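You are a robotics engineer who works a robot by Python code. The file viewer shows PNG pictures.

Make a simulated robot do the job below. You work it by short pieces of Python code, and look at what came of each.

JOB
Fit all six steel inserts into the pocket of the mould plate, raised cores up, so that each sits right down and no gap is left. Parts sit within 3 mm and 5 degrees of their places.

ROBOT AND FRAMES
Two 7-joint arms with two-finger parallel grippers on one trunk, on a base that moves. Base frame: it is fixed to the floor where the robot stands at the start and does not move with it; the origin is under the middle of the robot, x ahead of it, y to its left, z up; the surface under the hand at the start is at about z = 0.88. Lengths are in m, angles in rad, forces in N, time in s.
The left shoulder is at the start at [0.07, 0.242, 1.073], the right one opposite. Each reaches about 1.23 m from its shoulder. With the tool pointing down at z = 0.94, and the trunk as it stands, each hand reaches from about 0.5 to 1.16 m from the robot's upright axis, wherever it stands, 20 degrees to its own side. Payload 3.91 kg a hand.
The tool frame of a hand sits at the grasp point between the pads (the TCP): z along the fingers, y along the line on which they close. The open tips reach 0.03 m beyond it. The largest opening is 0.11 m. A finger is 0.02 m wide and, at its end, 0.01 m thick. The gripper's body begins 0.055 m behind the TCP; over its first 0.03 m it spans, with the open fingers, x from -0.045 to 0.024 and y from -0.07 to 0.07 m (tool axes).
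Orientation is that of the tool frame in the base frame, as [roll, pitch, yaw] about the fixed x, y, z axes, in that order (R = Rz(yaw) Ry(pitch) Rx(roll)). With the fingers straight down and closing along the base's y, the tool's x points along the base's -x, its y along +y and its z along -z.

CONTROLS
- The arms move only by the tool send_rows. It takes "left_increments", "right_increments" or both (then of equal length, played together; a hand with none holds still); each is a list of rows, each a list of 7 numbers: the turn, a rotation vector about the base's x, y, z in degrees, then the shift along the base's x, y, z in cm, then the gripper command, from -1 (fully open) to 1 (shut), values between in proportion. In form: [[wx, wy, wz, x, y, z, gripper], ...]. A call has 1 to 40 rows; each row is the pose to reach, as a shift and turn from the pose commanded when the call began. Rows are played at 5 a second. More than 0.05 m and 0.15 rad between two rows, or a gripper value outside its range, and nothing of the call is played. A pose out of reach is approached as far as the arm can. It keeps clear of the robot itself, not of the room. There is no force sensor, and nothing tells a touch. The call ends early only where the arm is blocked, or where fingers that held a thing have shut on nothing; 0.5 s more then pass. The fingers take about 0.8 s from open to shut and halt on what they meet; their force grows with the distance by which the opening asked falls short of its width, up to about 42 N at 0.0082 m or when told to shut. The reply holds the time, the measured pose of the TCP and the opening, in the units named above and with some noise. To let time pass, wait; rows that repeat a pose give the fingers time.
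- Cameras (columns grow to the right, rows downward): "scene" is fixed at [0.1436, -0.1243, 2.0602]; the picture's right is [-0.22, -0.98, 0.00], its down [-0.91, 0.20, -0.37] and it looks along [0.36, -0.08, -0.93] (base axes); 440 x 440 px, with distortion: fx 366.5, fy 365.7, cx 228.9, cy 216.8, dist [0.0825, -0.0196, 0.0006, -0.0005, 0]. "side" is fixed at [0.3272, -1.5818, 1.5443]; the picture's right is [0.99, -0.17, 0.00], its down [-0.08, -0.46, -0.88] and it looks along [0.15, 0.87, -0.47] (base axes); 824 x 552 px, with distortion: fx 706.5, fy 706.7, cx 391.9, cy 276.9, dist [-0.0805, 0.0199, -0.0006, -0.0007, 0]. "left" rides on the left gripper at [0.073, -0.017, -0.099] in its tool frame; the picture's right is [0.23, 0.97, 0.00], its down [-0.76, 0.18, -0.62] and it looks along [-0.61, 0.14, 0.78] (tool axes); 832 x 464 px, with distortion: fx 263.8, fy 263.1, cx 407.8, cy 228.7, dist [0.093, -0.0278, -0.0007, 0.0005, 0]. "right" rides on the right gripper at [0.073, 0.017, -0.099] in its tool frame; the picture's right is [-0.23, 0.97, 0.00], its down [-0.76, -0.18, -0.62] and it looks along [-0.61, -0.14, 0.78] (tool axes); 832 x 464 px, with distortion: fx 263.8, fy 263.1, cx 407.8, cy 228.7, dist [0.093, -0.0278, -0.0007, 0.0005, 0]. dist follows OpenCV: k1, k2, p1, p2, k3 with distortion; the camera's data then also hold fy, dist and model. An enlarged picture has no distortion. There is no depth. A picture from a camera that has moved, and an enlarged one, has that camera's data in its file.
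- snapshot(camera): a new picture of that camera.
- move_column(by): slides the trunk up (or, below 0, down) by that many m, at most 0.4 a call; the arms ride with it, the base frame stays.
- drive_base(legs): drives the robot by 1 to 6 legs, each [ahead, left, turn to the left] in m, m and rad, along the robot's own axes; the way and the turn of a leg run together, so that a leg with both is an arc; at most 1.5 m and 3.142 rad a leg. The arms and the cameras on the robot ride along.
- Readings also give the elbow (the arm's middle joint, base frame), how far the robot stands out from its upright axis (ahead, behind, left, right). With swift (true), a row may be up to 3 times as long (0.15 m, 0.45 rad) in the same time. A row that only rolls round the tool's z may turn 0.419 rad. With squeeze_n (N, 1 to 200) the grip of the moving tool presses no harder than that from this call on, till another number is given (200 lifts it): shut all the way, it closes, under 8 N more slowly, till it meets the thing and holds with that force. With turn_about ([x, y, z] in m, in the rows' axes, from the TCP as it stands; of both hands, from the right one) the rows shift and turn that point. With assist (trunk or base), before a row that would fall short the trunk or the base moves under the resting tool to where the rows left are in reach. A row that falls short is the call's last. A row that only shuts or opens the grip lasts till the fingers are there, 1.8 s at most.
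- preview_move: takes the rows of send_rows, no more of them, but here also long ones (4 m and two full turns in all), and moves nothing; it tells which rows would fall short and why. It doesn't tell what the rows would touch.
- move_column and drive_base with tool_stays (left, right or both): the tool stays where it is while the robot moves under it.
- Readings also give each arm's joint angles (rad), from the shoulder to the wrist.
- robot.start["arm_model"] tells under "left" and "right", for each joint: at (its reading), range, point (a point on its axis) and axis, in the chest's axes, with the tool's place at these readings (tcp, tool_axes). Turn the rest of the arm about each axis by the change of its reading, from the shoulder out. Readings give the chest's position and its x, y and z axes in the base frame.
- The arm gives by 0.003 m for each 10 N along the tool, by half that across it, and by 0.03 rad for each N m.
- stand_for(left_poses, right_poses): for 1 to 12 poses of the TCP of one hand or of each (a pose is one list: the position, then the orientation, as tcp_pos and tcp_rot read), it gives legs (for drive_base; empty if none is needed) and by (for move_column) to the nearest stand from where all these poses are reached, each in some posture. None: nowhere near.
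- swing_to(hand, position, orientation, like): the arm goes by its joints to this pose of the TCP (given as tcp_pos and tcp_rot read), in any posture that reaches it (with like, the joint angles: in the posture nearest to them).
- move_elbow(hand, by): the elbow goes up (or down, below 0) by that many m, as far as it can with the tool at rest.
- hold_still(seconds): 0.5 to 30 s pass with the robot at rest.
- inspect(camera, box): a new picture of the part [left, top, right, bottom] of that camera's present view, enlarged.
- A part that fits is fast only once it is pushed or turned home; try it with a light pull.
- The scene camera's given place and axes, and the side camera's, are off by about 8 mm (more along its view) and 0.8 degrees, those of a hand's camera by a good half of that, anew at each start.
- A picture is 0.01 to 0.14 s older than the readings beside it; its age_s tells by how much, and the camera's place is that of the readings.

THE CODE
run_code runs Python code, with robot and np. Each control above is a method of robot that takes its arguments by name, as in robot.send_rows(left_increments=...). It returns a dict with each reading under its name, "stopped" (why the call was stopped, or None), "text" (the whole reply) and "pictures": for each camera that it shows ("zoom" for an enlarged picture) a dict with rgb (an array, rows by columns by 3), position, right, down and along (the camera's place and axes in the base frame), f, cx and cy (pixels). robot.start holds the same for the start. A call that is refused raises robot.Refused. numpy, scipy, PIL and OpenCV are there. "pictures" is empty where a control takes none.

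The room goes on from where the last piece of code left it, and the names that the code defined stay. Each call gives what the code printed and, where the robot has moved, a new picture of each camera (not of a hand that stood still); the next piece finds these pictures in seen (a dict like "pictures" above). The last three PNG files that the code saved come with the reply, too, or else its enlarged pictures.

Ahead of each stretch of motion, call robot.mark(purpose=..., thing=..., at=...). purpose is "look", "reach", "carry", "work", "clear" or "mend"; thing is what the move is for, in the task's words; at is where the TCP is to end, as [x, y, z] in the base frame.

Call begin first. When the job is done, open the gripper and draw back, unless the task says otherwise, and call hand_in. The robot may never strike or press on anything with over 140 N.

Request:
begin()

```text
The code runs in /workdir/runs/start0.
clock: 0.0
left_tcp_pos: [0.7943, -0.0186, 1.1508]
left_tcp_rot: [3.139, 0.0, 3.14]
left_opening: 0.1101
left_joint angles: [1.655, 0.342, -1.154, 1.515, 1.625, -2.012, 1.201]
left_elbow: [0.5869, 0.3912, 1.1324]
right_tcp_pos: [0.6047, -0.6469, 1.1958]
right_tcp_rot: [3.14, 0.0, -3.14]
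right_opening: 0.1099
right_joint angles: [-0.016, 1.991, 0.258, 1.73, 2.025, -1.716, 0.251]
right_elbow: [0.1093, -0.7328, 1.3029]
trunk travel left (down, up): [-0.518, 0.422]
robot x, y, heading: [-0.0007, -0.0011, 0.004]
stands out: [0.855, 0.27, 0.482, 0.826]
chest position: [0.0092, -0.0036, 1.0721]
chest axes: [[1.0, 0.0, -0.0085], [0.0, 1.0, 0.0039], [0.0085, -0.0039, 1.0]]
at 0 s; pictures: scene, right, left, side
```

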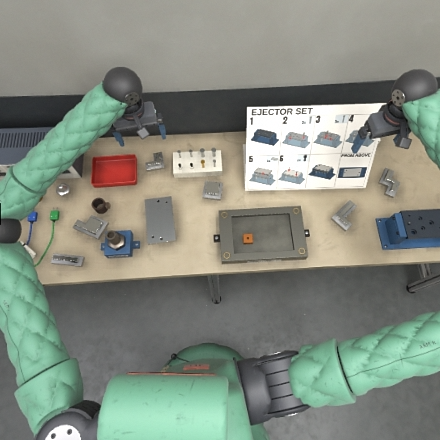

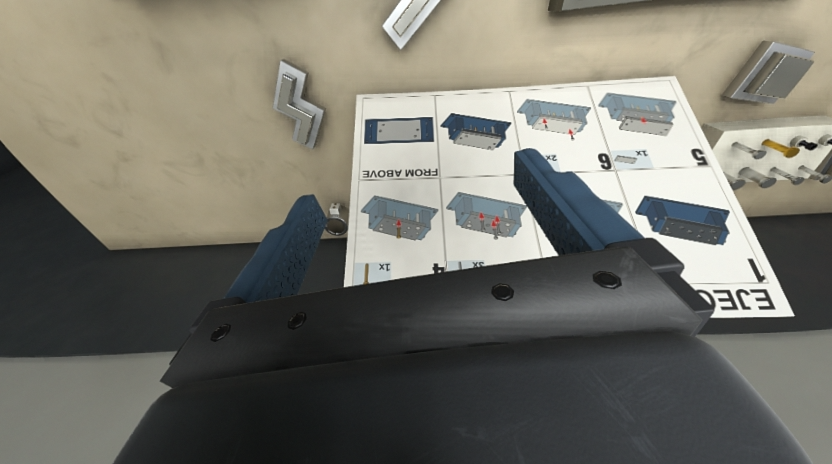

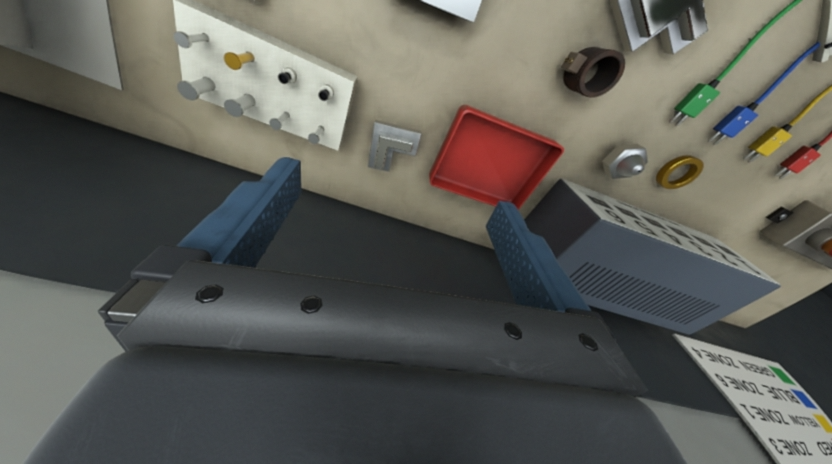

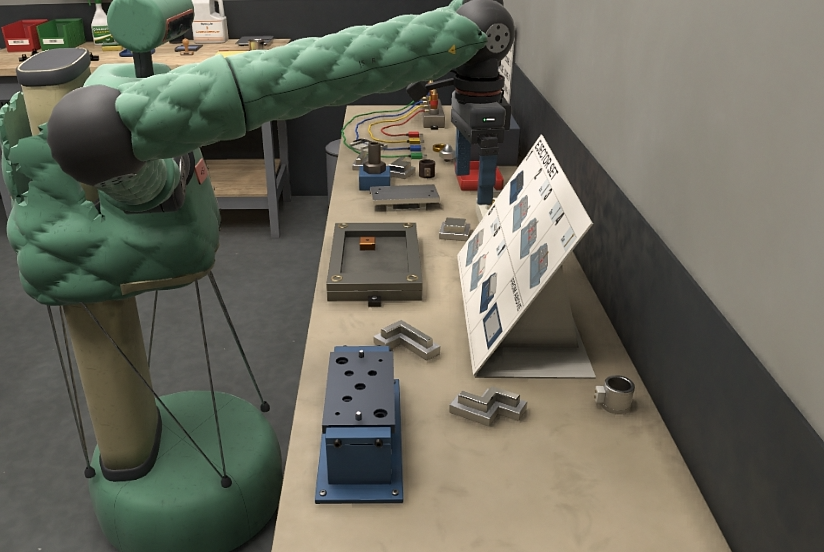

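```python
import numpy as np, cv2
from PIL import Image
print(robot.start.keys())
print(robot.start['text'])
print(robot.start['arm_model'])
for k,p in robot.start['pictures'].items():
    print(k,{a:(b if a!='rgb' else b.shape) for a,b in p.items()})
r=robot.inspect(camera='scene',box=[205,185,315,285])
z=r['pictures']['zoom']; print({a:(b if a!='rgb' else b.shape) for a,b in z.items()})
Z={}
Z['s_mould']=z
r=robot.inspect(camera='scene',box=[40,180,150,290]);Z['s_left']=r['pictures']['zoom']
r=robot.inspect(camera='scene',box=[130,125,240,235]);Z['s_mid']=r['pictures']['zoom']
```

```text
dict_keys(['stopped', 'text', 'clock', 'left_tcp_pos', 'left_tcp_rot', 'left_opening', 'left_joint angles', 'left_elbow', 'right_tcp_pos', 'right_tcp_rot', 'right_opening', 'right_joint angles', 'right_elbow', 'trunk travel left (down, up)', 'robot x, y, heading', 'stands out', 'chest position', 'chest axes', 'pictures', 'arm_model'])
clock: 0.0
left_tcp_pos: [0.7943, -0.0186, 1.1508]
left_tcp_rot: [3.139, 0.0, 3.14]
left_opening: 0.1101
left_joint angles: [1.655, 0.342, -1.154, 1.515, 1.625, -2.012, 1.201]
left_elbow: [0.5869, 0.3912, 1.1324]
right_tcp_pos: [0.6047, -0.6469, 1.1958]
right_tcp_rot: [3.14, 0.0, -3.14]
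right_opening: 0.1099
right_joint angles: [-0.016, 1.991, 0.258, 1.73, 2.025, -1.716, 0.251]
right_elbow: [0.1093, -0.7328, 1.3029]
trunk travel left (down, up): [-0.518, 0.422]
robot x, y, heading: [-0.0007, -0.0011, 0.004]
stands out: [0.855, 0.27, 0.482, 0.826]
chest position: [0.0092, -0.0036, 1.0721]
chest axes: [[1.0, 0.0, -0.0085], [0.0, 1.0, 0.0039], [0.0085, -0.0039, 1.0]]
{'left': {'at': [1.6537, 0.34278, -1.15401, 1.51547, 1.62403, -2.01306, 1.20009], 'range': [[-1.15192, 2.96706], [-0.40143, 2.56563], [-2.56563, 2.56563], [0.03491, 2.51327], [-2.86234, 2.86234], [-2.00713, 2.00713], [-3.00197, 3.00197]], 'point': [[0.0609, 0.1601, 0.0006], [0.0609, 0.2467, 0.0003], [0.213, 0.3013, 0.014], [0.5781, 0.3967, 0.0623], [0.6635, 0.2768, 0.1346], [0.7723, -0.0082, 0.2835], [0.7732, -0.0085, 0.2285]], 'axis': [[0.0, -1.0, 0.0039], [-0.0914, 0.0039, 0.9958], [-0.9379, -0.3364, -0.0847], [0.219, -0.3848, -0.8966], [-0.3205, 0.8396, -0.4386], [-0.9319, -0.3624, -0.0127], [-0.0162, 0.0064, 0.9998]], 'slides': [False, False, False, False, False, False, False], 'tcp': [0.7753, -0.0094, 0.0935], 'tool_axes': [[-0.9999, -0.0001, -0.0162], [0.0, 1.0, -0.0064], [0.0162, -0.0064, -0.9998]]}, 'right': {'at': [-0.01518, 1.99212, 0.25744, 1.7291, 2.02458, -1.71514, 0.25115], 'range': [[-1.15192, 2.96706], [-0.40143, 2.56563], [-2.56563, 2.56563], [0.03491, 2.51327], [-2.86234, 2.86234], [-2.00713, 2.00713], [-3.00197, 3.00197]], 'point': [[0.0609, -0.1517, 0.0019], [0.0609, -0.2383, 0.0022], [0.0613, -0.3861, 0.0691], [0.0983, -0.727, 0.2337], [0.2567, -0.7203, 0.2753], [0.5813, -0.6364, 0.3289], [0.5822, -0.6368, 0.2739]], 'axis': [[0.0, -1.0, 0.0039], [-1.0, 0.0001, 0.0066], [0.0027, -0.9109, 0.4125], [-0.2488, 0.3989, 0.8826], [0.956, 0.2472, 0.1578], [0.2486, -0.9685, 0.0111],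 [0.0165, -0.0073, -0.9998]], 'slides': [False, False, False, False, False, False, False], 'tcp': [0.5844, -0.6378, 0.1389], 'tool_axes': [[-0.9999, -0.0003, -0.0165], [-0.0002, 1.0, -0.0073], [0.0165, -0.0073, -0.9998]]}}
scene {'position': array([ 0.1436, -0.1243,  2.0602]), 'right': array([-0.2169, -0.9762,  0.    ]), 'down': array([-0.9081,  0.2017, -0.367 ]), 'along': array([ 0.3583, -0.0796, -0.9302]), 'f': 366.5, 'cx': 228.9, 'cy': 216.8, 'fy': 365.7, 'dist': array([ 0.0825, -0.0196,  0.0006, -0.0005,  0.    ]), 'model': 'radial', 'age_s': 0.102, 'rgb': (440, 440, 3)}
right {'position': array([ 0.5322, -0.6305,  1.2948]), 'right': array([2.274e-01, 9.738e-01, 5.000e-04]), 'down': array([ 0.762 , -0.1783,  0.6226]), 'along': array([ 0.6063, -0.1412, -0.7825]), 'f': 263.8, 'cx': 407.8, 'cy': 228.7, 'fy': 263.1, 'dist': array([ 0.093 , -0.0278, -0.0007,  0.0005,  0.    ]), 'model': 'radial', 'age_s': 0.13, 'rgb': (464, 832, 3)}
left {'position': array([ 0.7224, -0.0348,  1.2515]), 'right': array([-0.226 ,  0.9741,  0.0031]), 'down': array([0.7627, 0.175 , 0.6226]), 'along': array([ 0.606 ,  0.1431, -0.7825]), 'f': 263.8, 'cx': 407.8, 'cy': 228.7, 'fy': 263.1, 'dist': array([ 0.093 , -0.0278, -0.0007,  0.0005,  0.    ]), 'model': 'radial', 'age_s': 0.101, 'rgb': (464, 832, 3)}
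side {'position': array([ 0.3272, -1.5818,  1.5443]), 'right': array([ 0.986 , -0.1668,  0.    ]), 'down': array([-0.0777, -0.4593, -0.8849]), 'along': array([ 0.1476,  0.8725, -0.4658]), 'f': 706.5, 'cx': 391.9, 'cy': 276.9, 'fy': 706.7, 'dist': array([-0.0805,  0.0199, -0.0006, -0.0007,  0.    ]), 'model': 'radial', 'age_s': 0.106, 'rgb': (552, 824, 3)}
{'position': array([ 0.1436, -0.1243,  2.0602]), 'right': array([-0.2169, -0.9762,  0.    ]), 'down': array([-0.9081,  0.2017, -0.367 ]), 'along': array([ 0.3583, -0.0796, -0.9302]), 'f': 1471.8, 'cx': 95.7, 'cy': 147.0, 'age_s': 0.102, 'rgb': (440, 440, 3)}
at 0 s; pictures: 002_zoom.png, 003_zoom.png, 004_zoom.png
```

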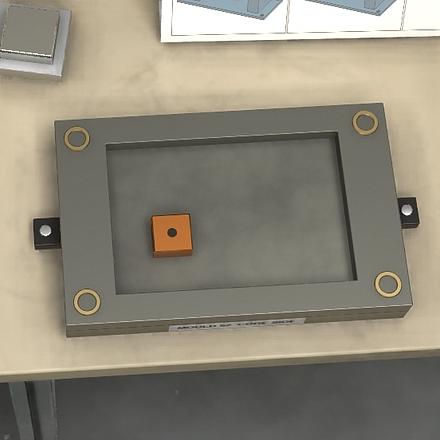

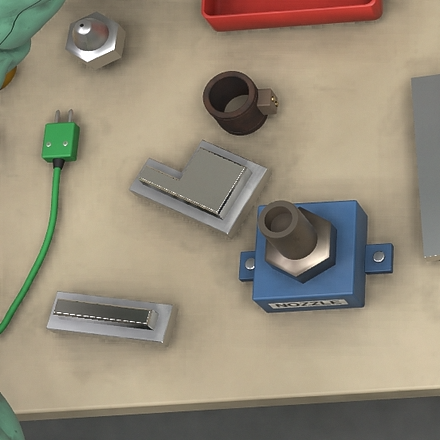

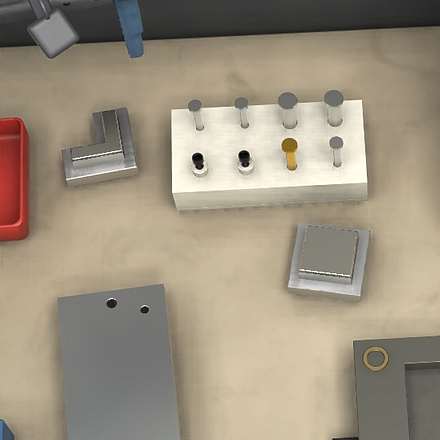

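```python
def zoom(cam,box,name):
    r=robot.inspect(camera=cam,box=list(box)); Z[name]=r['pictures']['zoom']; return Z[name]
def zc(cam,c,h,name):
    return zoom(cam,[c[0]-h,c[1]-h,c[0]+h,c[1]+h],name)
zc('scene',(345,214),30,'s_L')
zc('scene',(388,182),30,'s_S')
zc('scene',(212,190),30,'s_O')
zc('scene',(155,162),30,'s_V')
zc('scene',(90,227),30,'s_P')
zc('scene',(68,260),30,'s_I')
def mosaic(names,fn,cols=3,s=1):
    ims=[Z[n]['rgb'] if isinstance(n,str) else n for n in names]
    h=max(i.shape[0] for i in ims); w=max(i.shape[1] for i in ims)
    rows=(len(ims)+cols-1)//cols
    M=np.zeros((rows*h,cols*w,3),np.uint8)
    for k,i in enumerate(ims):
        M[(k//cols)*h:(k//cols)*h+i.shape[0],(k%cols)*w:(k%cols)*w+i.shape[1]]=i
    if s!=1: M=cv2.resize(M,None,fx=s,fy=s,interpolation=cv2.INTER_CUBIC)
    Image.fromarray(M).save(fn)
mosaic(['s_L','s_S','s_O','s_V','s_P','s_I'],'m.png')
zoom('side',[360,300,540,440],'d_LS')
zoom('side',[310,200,490,320],'d_mould')
mosaic(['d_LS'],'a.png',1);mosaic(['d_mould'],'b.png',1)
```

```text
at 0 s; pictures: m.png, a.png, b.png
```

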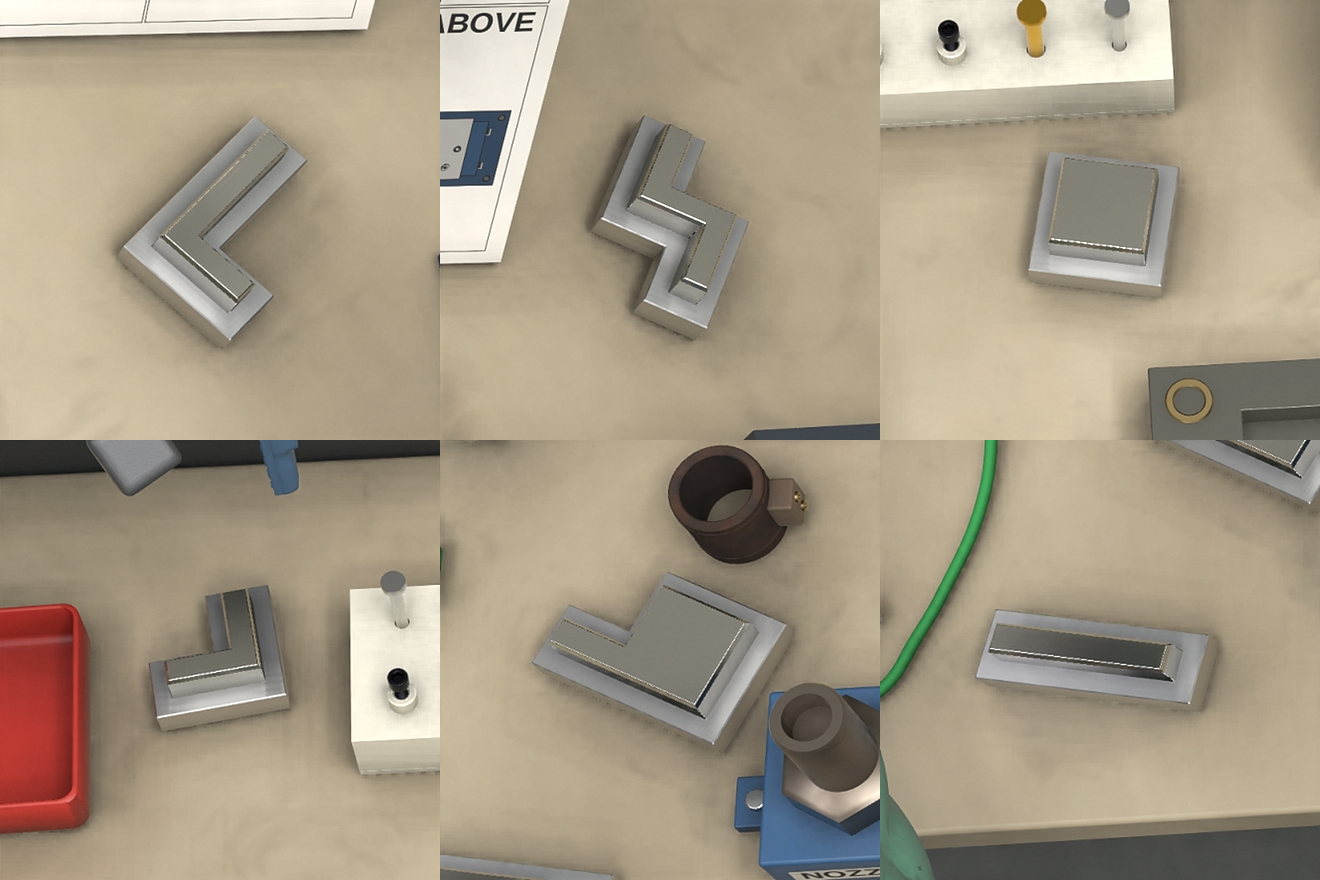

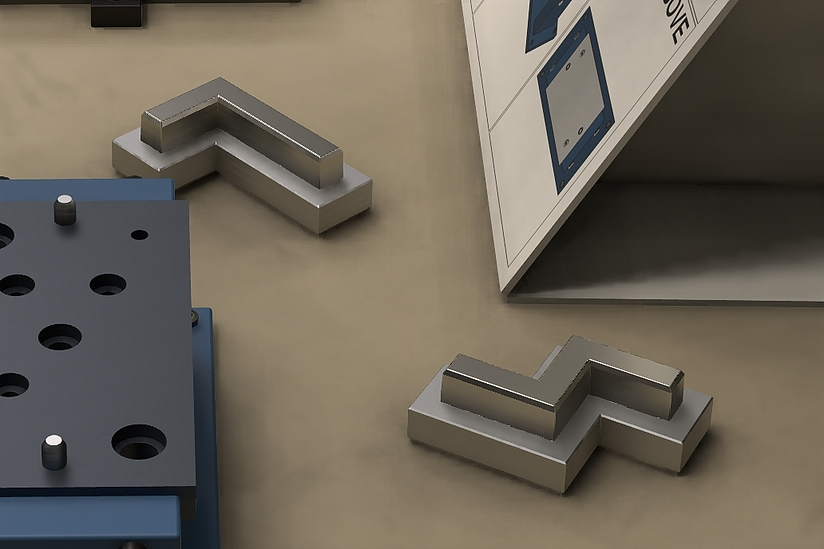

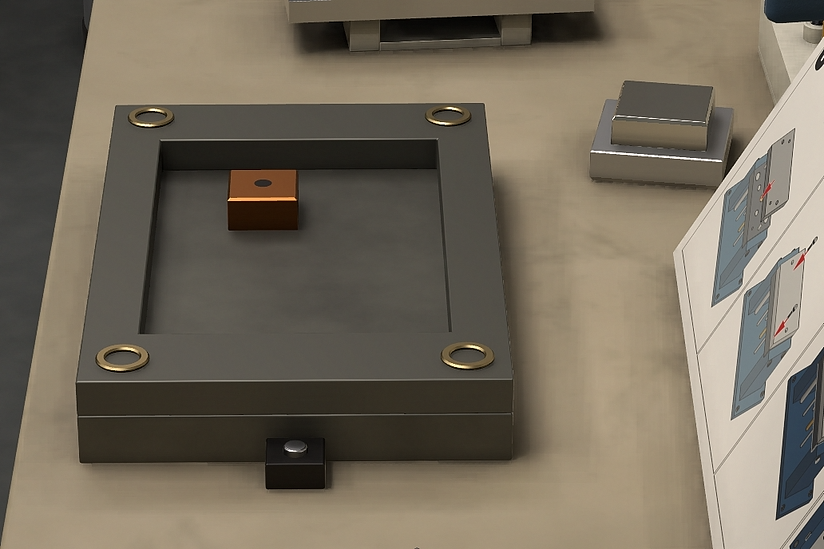

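```python
from scipy.spatial.transform import Rotation as Rot
from scipy.optimize import least_squares
np.set_printoptions(precision=4,suppress=True,linewidth=160)
def camR(p):
    M=np.stack([p['right'],p['down'],p['along']],1)
    U,S,Vt=np.linalg.svd(M); return U@Vt
def ray(p,uv):
    uv=np.atleast_2d(np.array(uv,float))
    if p.get('dist') is not None:
        K=np.array([[p['f'],0,p['cx']],[0,p.get('fy',p['f']),p['cy']],[0,0,1]])
        n=cv2.undistortPoints(uv.reshape(-1,1,2),K,np.array(p['dist'])).reshape(-1,2)
    else:
        n=(uv-[p['cx'],p['cy']])/[p['f'],p.get('fy',p['f'])]
    d=np.c_[n,np.ones(len(n))]@camR(p).T
    return d/np.linalg.norm(d,axis=1)[:,None]
def bp(p,uv,z):
    d=ray(p,uv); t=(z-p['position'][2])/d[:,2]
    return p['position']+d*t[:,None]
def proj(p,X):
    X=np.atleast_2d(np.array(X,float))
    c=(X-p['position'])@camR(p)
    x=c[:,0]/c[:,2];y=c[:,1]/c[:,2]
    if p.get('dist') is not None:
        k1,k2,p1,p2,k3=p['dist'];r2=x*x+y*y
        rad=1+k1*r2+k2*r2*r2+k3*r2**3
        x,y=x*rad+2*p1*x*y+p2*(r2+2*x*x),y*rad+p1*(r2+2*y*y)+2*p2*x*y
    return np.c_[x*p['f']+p['cx'],y*p.get('fy',p['f'])+p['cy']]
def tri(obs):
    A=np.zeros((3,3));b=np.zeros(3);rs=[]
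    for p,uv in obs:
        d=ray(p,uv)[0];M=np.eye(3)-np.outer(d,d);A+=M;b+=M@p['position'];rs.append((M,p['position']))
    X=np.linalg.solve(A,b)
    return X,[round(np.linalg.norm(M@(X-o))*1000,1) for M,o in rs]
sm=Z['s_mould'];dm=Z['d_mould']
pairs={'near-left':((115,294),(161,139)),'far-left':((106,144),(437,139)),'far-right':((338,131),(451,332)),'near-right':((357,280),(139,334)),
'o_nl':((66,324),(116,105)),'o_fl':((54,121),(484,103)),'o_fr':((383,103),(513,378)),'o_nr':((412,304),(76,381)),'orange':((172,232),(263,183))}
P={}
for k,(a,b) in pairs.items():
    P[k],e=tri([(sm,a),(dm,b)]);print(k,P[k],e)
print(np.linalg.norm(P['near-left']-P['far-left']),np.linalg.norm(P['far-right']-P['far-left']))
for n,c in dict(s_L=(195,235),s_S=(230,215),s_O=(222,205),s_V=(240,220),s_P=(235,205),s_I=(200,205)).items():
    print(n,bp(Z[n],c,0.91))
```

```text
near-left [ 0.4558 -0.2086  0.9313] [np.float64(3.0), np.float64(3.0)]
far-left [ 0.5826 -0.23    0.931 ] [np.float64(3.0), np.float64(3.0)]
far-right [ 0.5527 -0.4206  0.9298] [np.float64(3.2), np.float64(3.2)]
near-right [ 0.4257 -0.3998  0.9295] [np.float64(3.0), np.float64(3.0)]
o_nl [ 0.4396 -0.1655  0.9315] [np.float64(2.3), np.float64(2.3)]
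o_fl [ 0.6123 -0.1923  0.9309] [np.float64(3.2), np.float64(3.2)]
o_fr [ 0.5694 -0.4644  0.9297] [np.float64(3.6), np.float64(3.6)]
o_nr [ 0.3968 -0.4367  0.9298] [np.float64(2.6), np.float64(2.6)]
orange [ 0.4961 -0.265   0.9313] [np.float64(2.8), np.float64(2.8)]
0.12854930287891975 0.19294361492757747
s_L [[ 0.5075 -0.5914  0.91  ]]
s_S [[ 0.5959 -0.7922  0.91  ]]
s_O [[ 0.7045 -0.1897  0.91  ]]
s_V [[ 0.847  -0.0211  0.91  ]]
s_P [[0.6562 0.2242 0.91  ]]
s_I [[0.5616 0.3151 0.91  ]]
at 0 s; pictures: none, as the robot has not moved
```

```python
zoom('right',[215,55,385,155],'r_S')
zoom('right',[690,25,832,115],'r_O')
zoom('left',[325,108,465,186],'l_V')
zoom('left',[590,0,730,78],'l_P')
zoom('right',[340,0,480,78],'r_L')
zoom('right',[530,0,730,110],'r_M')
mosaic(['r_S','r_O','l_V','l_P','r_L','r_M'],'m.png',2)
zoom('side',[420,360,558,452],'d_S')
zoom('side',[338,295,476,387],'d_L')
zoom('side',[385,185,523,277],'d_O')
zoom('side',[325,110,463,202],'d_P')
mosaic(['d_S','d_L','d_O','d_P'],'a.png',2)
print({a:(b if a!='rgb' else b.shape) for a,b in Z['r_S'].items()})
print({a:(b if a!='rgb' else b.shape) for a,b in Z['r_O'].items()})
r=robot.snapshot(camera='right');print(r.keys(),r['text'])
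```

```text
{'position': array([ 0.5322, -0.6305,  1.2948]), 'right': array([0.2274, 0.9738, 0.0005]), 'down': array([ 0.762 , -0.1783,  0.6226]), 'along': array([ 0.6063, -0.1412, -0.7825]), 'f': 1246.2, 'cx': 905.0, 'cy': 794.9, 'age_s': 0.13, 'rgb': (461, 832, 3)}
{'position': array([ 0.5322, -0.6305,  1.2948]), 'right': array([0.2274, 0.9738, 0.0005]), 'down': array([ 0.762 , -0.1783,  0.6226]), 'along': array([ 0.6063, -0.1412, -0.7825]), 'f': 1324.0, 'cx': -1269.4, 'cy': 989.4, 'age_s': 0.13, 'rgb': (461, 832, 3)}
dict_keys(['stopped', 'text', 'taken', 'pictures']) taken
at 0 s; pictures: m.png, a.png
```

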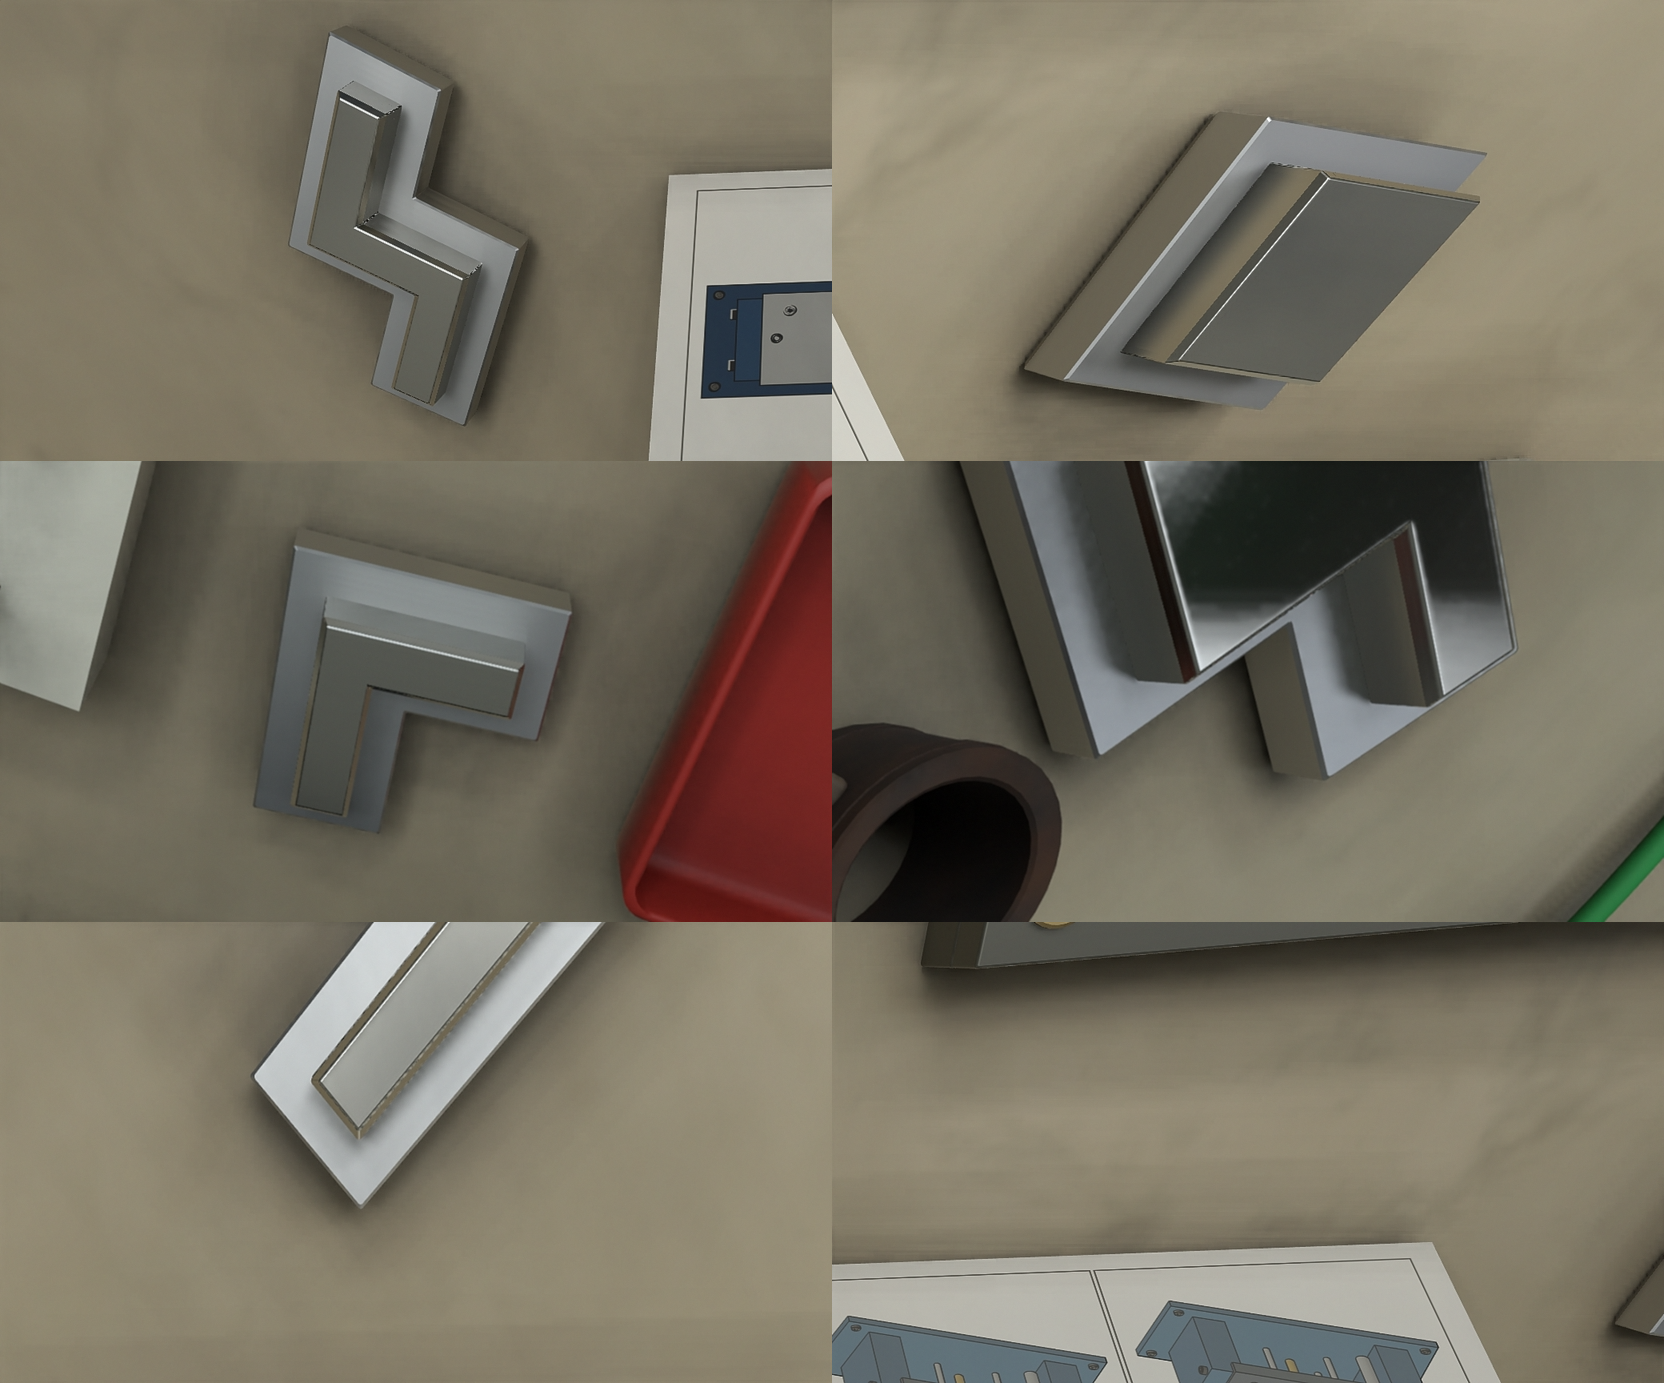

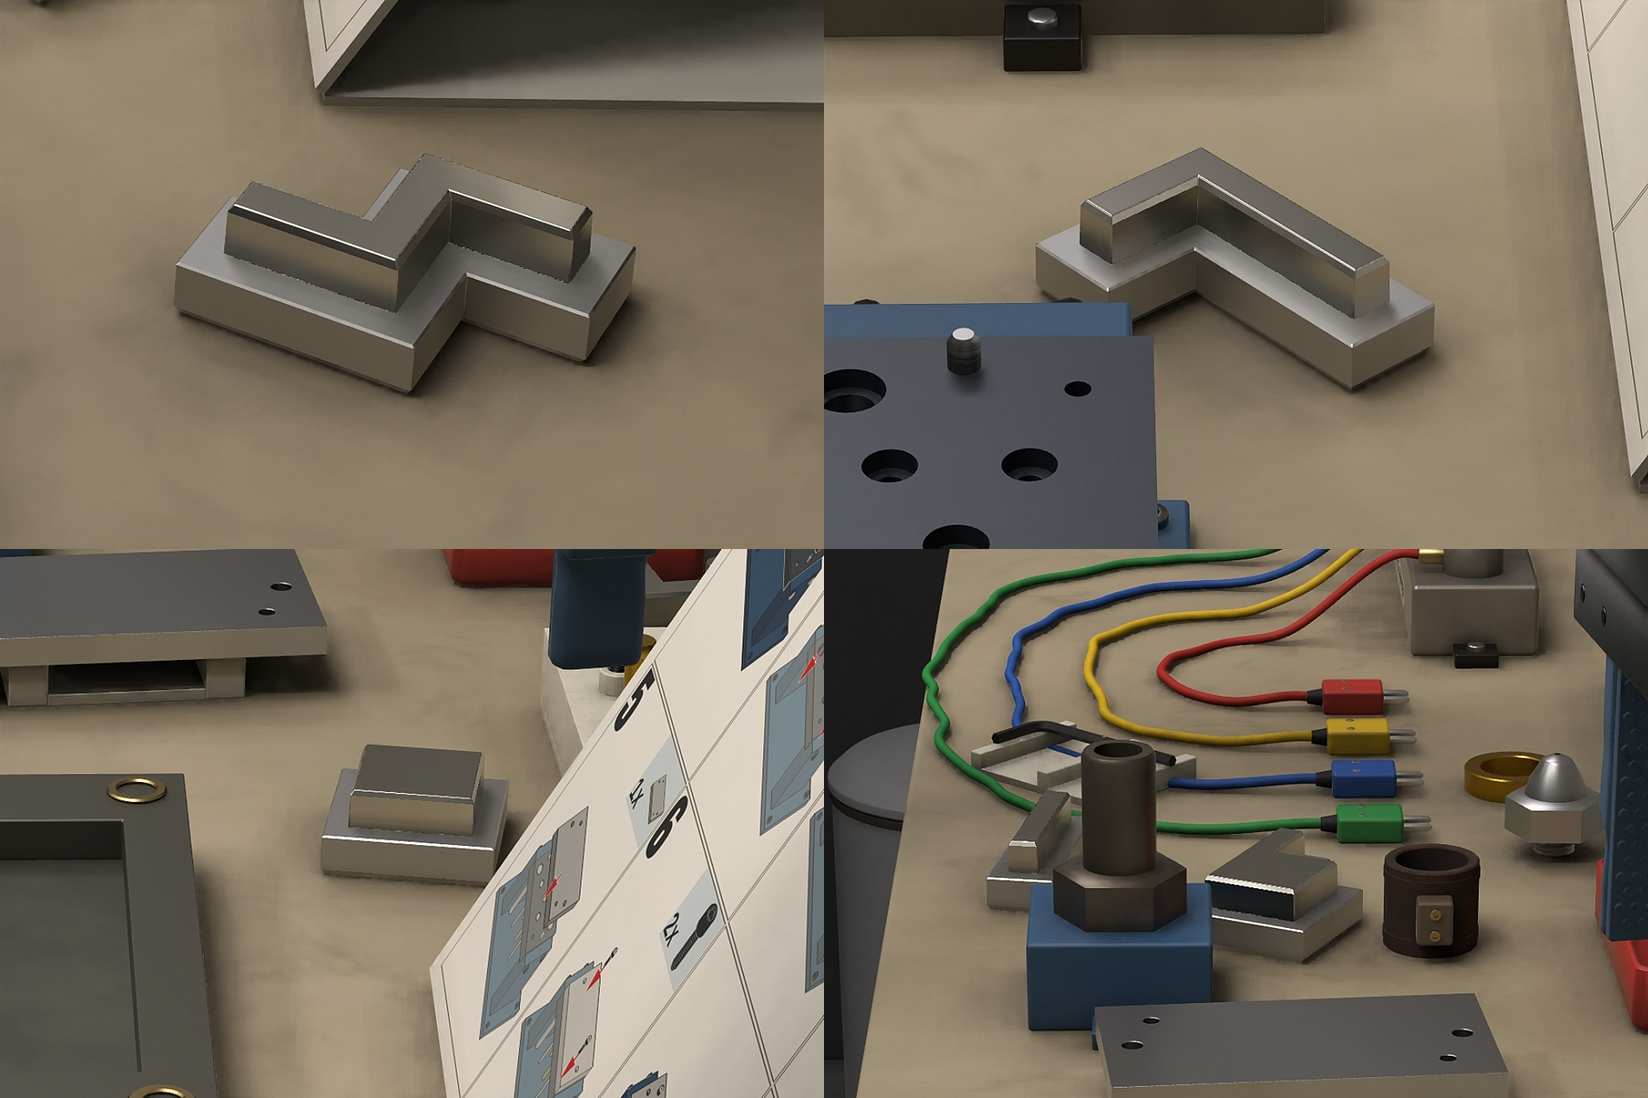

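```python
OUT=dict(L=[(0,0),(2,0),(2,1),(1,1),(1,3),(0,3)],S=[(1,0),(2,0),(2,2),(1,2),(1,3),(0,3),(0,1),(1,1)],O=[(0,0),(2,0),(2,2),(0,2)],
V=[(0,0),(2,0),(2,2),(1,2),(1,1),(0,1)],P=[(0,0),(3,0),(3,2),(1,2),(1,1),(0,1)],I=[(0,0),(3,0),(3,1),(0,1)])
CELLS=dict(L=[(0,0),(1,0),(0,1),(0,2)],S=[(0,2),(0,1),(1,1),(1,0)],O=[(0,0),(1,0),(0,1),(1,1)],V=[(0,0),(1,0),(1,1)],P=[(0,0),(1,0),(2,0),(1,1),(2,1)],I=[(0,0),(1,0),(2,0)])
def insetdirs(o):
    o=np.array(o,float);a=o-np.roll(o,1,0);b=np.roll(o,-1,0)-o
    a/=np.linalg.norm(a,axis=1)[:,None];b/=np.linalg.norm(b,axis=1)[:,None]
    return np.c_[-a[:,1],a[:,0]]+np.c_[-b[:,1],b[:,0]]
IND={k:insetdirs(o) for k,o in OUT.items()}
COM={k:np.mean(np.array(c)+0.5,0) for k,c in CELLS.items()}
def ring(k,c,ins,z):
    xy=(np.array(OUT[k])-COM[k])*c+IND[k]*ins
    return np.c_[xy,np.full(len(xy),z)]
def Rz(a): return np.array([[np.cos(a),-np.sin(a),0],[np.sin(a),np.cos(a),0],[0,0,1]])
man={('s_L','L'):{(0,0):(124,247),(2,0):(231,338),(2,1):(272,296),(1,1):(220,249),(1,3):(307,160),(0,3):(257,117)},
('d_L','L'):{(2,0):(212,243),(1,1):(372,250),(1,3):(529,346),(0,3):(610,305)},
('r_L','L'):{(1,3):(253,154),(0,3):(360,284)},
('s_S','S'):{(0,3):(204,116),(1,3):(265,141),(2,2):(308,221),(2,0):(268,327),(1,0):(205,300),(1,1):(226,247),(0,1):(162,217)},
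('r_S','S'):{(2,0):(330,35),(1,0):(441,91),(1,1):(414,197),(0,1):(518,250),(0,3):(465,425),(1,3):(371,383),(1,2):(393,291),(2,2):(289,244)},
('d_S','S'):{(2,0):(177,265),(2,2):(414,347),(1,2):(467,275),(1,3):(588,316),(0,3):(635,247),(0,1):(402,169)},
('s_O','O'):{(0,2):(169,152),(2,2):(299,167),(2,0):(282,285),(0,0):(150,269)},
('r_O','O'):{(2,0):(438,119),(0,0):(654,153),(0,2):(434,408),(2,2):(233,379)},
('d_O','O'):{(2,0):(322,289),(2,2):(496,301),(0,2):(508,231),(0,0):(340,220)},
('s_V','V'):{(0,0):(158,277),(2,0):(288,254),(2,2):(268,146),(1,2):(205,156),(0,1):(149,223)},
('l_V','V'):{(2,0):(295,85),(0,0):(571,152),(0,1):(537,279),(1,1):(405,250),(1,2):(379,371),(2,2):(254,344)},
('s_P','P'):{(0,0):(92,221),(3,0):(273,304),(3,2):(346,184),(1,2):(229,132),(0,1):(128,164)},
('l_P','P'):{(1,2):(267,295),(1,1):(461,160),(0,1):(496,316)},
('d_P','P'):{(3,2):(481,382),(1,2):(538,339)},
('s_I','I'):{(0,0):(97,236),(3,0):(311,263),(3,1):(329,195),(0,1):(116,169)},
('d_P','I'):{(3,0):(163,329)}}
CAMOF={'s':'scene','d':'side','l':'left','r':'right'}
def corr(p,d):
    R=camR(p);q=dict(p);q['position']=p['position']+R@d[:3];R2=R@Rot.from_rotvec(d[3:]).as_matrix()
    q['right'],q['down'],q['along']=R2.T;return q
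par=dict(scene=np.zeros(6),side=np.zeros(6),left=np.zeros(6),right=np.zeros(6),dim=np.array([0.032,0.0005,0.897]),M=np.array([0.504,-0.315,-1.727,0.93,0.0965,0.0645,0.137,0.087]))
for k in OUT:
    m=man[('s_'+k,k)];X=bp(Z['s_'+k],list(m.values()),0.9)[:,:2];U=(np.array(list(m.keys()))-COM[k])*0.032
    a=(U-U.mean(0))@[1,1j];b=(X-X.mean(0))@[1,1j];th=np.angle(np.sum(b*a.conj()))
    par[k]=np.r_[X.mean(0)-Rz(th)[:2,:2]@U.mean(0),th]
def pack(par,keys): return np.concatenate([par[k] for k in keys])
def unpack(x,par,keys):
    q=dict(par);i=0
    for k in keys:q[k]=x[i:i+len(par[k])];i+=len(par[k])
    return q
SIG=dict(scene=np.r_[.005,.005,.008,[.008]*3],side=np.r_[.005,.005,.008,[.008]*3],left=np.r_[.003,.003,.004,[.005]*3],right=np.r_[.003,.003,.004,[.005]*3])
sg={'near-left':(-1,-1,0),'far-left':(-1,1,0),'far-right':(1,1,0),'near-right':(1,-1,0),'o_nl':(-1,-1,2),'o_fl':(-1,1,2),'o_fr':(1,1,2),'o_nr':(1,-1,2)}
keys=list(par)
def res(x):
    q=unpack(x,par,keys);r=[]
    for (im,k),m in man.items():
        X=ring(k,*q['dim'])@Rz(q[k][2]).T+[q[k][0],q[k][1],0]
        idx=[OUT[k].index(c) for c in m]
        r.append((proj(corr(Z[im],q[CAMOF[im[0]]]),X[idx])-np.array(list(m.values()))).ravel()/1.2)
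    M=q['M']
    for n,(a,b,o) in sg.items():
        X=Rz(M[2])@[a*M[4+o],b*M[5+o],0]+[M[0],M[1],M[3]]
        r.append(proj(corr(sm,q['scene']),X)[0]-pairs[n][0]);r.append(proj(corr(dm,q['side']),X)[0]-pairs[n][1])
    for c in SIG:r.append(q[c]/SIG[c])
    return np.concatenate(r)
s=least_squares(res,pack(par,keys),loss='soft_l1',x_scale=0.001)
par=unpack(s.x,par,keys);sd=unpack(np.sqrt(np.diag(np.linalg.inv(s.jac.T@s.jac))),par,keys)
for k in keys:print(k,par[k],sd[k])
print(np.std(s.fun),np.abs(s.fun).max())
# tiling
def rotc(cs,n):
    c=np.array(cs)+0.5
    for _ in range(n):c=np.c_[-c[:,1],c[:,0]]
    c=np.round(c-c.min(0)).astype(int);return [tuple(map(int,a)) for a in c]
sols=[]
def solve(free,left,cur):
    if not left:sols.append(dict(cur));return
    t=min(free)
    for k in left:
        seen_=set()
        for n in range(4):
            c=rotc(CELLS[k],n);f=frozenset(c)
            if f in seen_:continue
            seen_.add(f);m=min(c);pl={(a-m[0]+t[0],b-m[1]+t[1]) for a,b in c}
            if pl<=free:solve(free-pl,left-{k},cur+[(k,(n,pl))])
solve({(i,j) for i in range(6) for j in range(4)}-{(1,1)},set(OUT),[])
for s_ in sols:
    g=[['#']*6 for _ in range(4)]
    for k,(n,pl) in s_.items():
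        for a,b in pl:g[3-b][a]=k
    print('\n'.join(''.join(r) for r in g),{k:int(round((np.degrees(par['M'][2]-par[k][2])+90*n+180)%360-180)) for k,(n,pl) in sorted(s_.items())},'\n')
```

```text
scene [-0.0017  0.0007  0.0157  0.0051  0.0068 -0.0006] [0.0035 0.004  0.0053 0.0031 0.0021 0.0025]
side [ 0.0005  0.0067  0.0003 -0.0069  0.0029  0.0021] [0.0038 0.0037 0.0062 0.001  0.0024 0.002 ]
left [ 0.0015 -0.0008 -0.0024  0.0015  0.0008  0.0056] [0.003  0.0027 0.0034 0.0045 0.0036 0.0031]
right [-0.0006  0.0035 -0.0011 -0.0024 -0.0014 -0.0038] [0.0024 0.0029 0.003  0.0044 0.0022 0.0023]
dim [0.032  0.0006 0.8948] [0.0002 0.0001 0.0038]
M [ 0.5105 -0.3234 -1.7299  0.917   0.0967  0.0643  0.1373  0.0876] [0.0026 0.0023 0.0029 0.0037 0.0006 0.0004 0.0008 0.0005]
L [ 0.5199 -0.6145 -2.5976] [0.0026 0.0024 0.005 ]
S [ 0.6038 -0.8067 -2.2728] [0.0027 0.0029 0.0038]
O [ 0.7083 -0.1991 -1.9163] [0.0029 0.0026 0.0045]
V [ 0.8606 -0.0236 -1.5819] [0.0034 0.0032 0.0042]
P [ 0.6624  0.2186 -2.2107] [0.0033 0.0042 0.0049]
I [ 0.5653  0.3004 -1.9126] [0.0034 0.0046 0.0065]
0.6708286688051186 2.451376196154674
PPPSSI
PPSSLI
V#OOLI
VVOOLL {'I': 100, 'L': 50, 'O': 11, 'P': -152, 'S': 121, 'V': -98}
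at 0 s; pictures: none, as the robot has not moved
```

```python
SOL=sols[0]
def C(n): return corr(Z[n],par[CAMOF[n[0]]])
a=cv2.resize(Z['d_S']['rgb'][140:410,160:650],None,fx=3.4,fy=3.4,interpolation=cv2.INTER_CUBIC)
Image.fromarray(a).save('a.png')
zoom('side',[410,80,590,215],'d_hand')
zc('scene',(138,118),37,'s_lhand')
zc('scene',(385,125),37,'s_rhand')
zoom('left',[170,140,370,280],'l_f1');zoom('left',[440,185,640,325],'l_f2')
mosaic(['d_hand',np.hstack([Z['s_lhand']['rgb'],Z['s_rhand']['rgb']]),'l_f1','l_f2'],'b.png',2)
for i in range(3):
    print(robot.snapshot(camera='right')['pictures']['right']['position'])
```

```text
[ 0.5322 -0.6305  1.2948]
[ 0.5322 -0.6305  1.2948]
[ 0.5322 -0.6305  1.2948]
at 0 s; pictures: a.png, b.png
```

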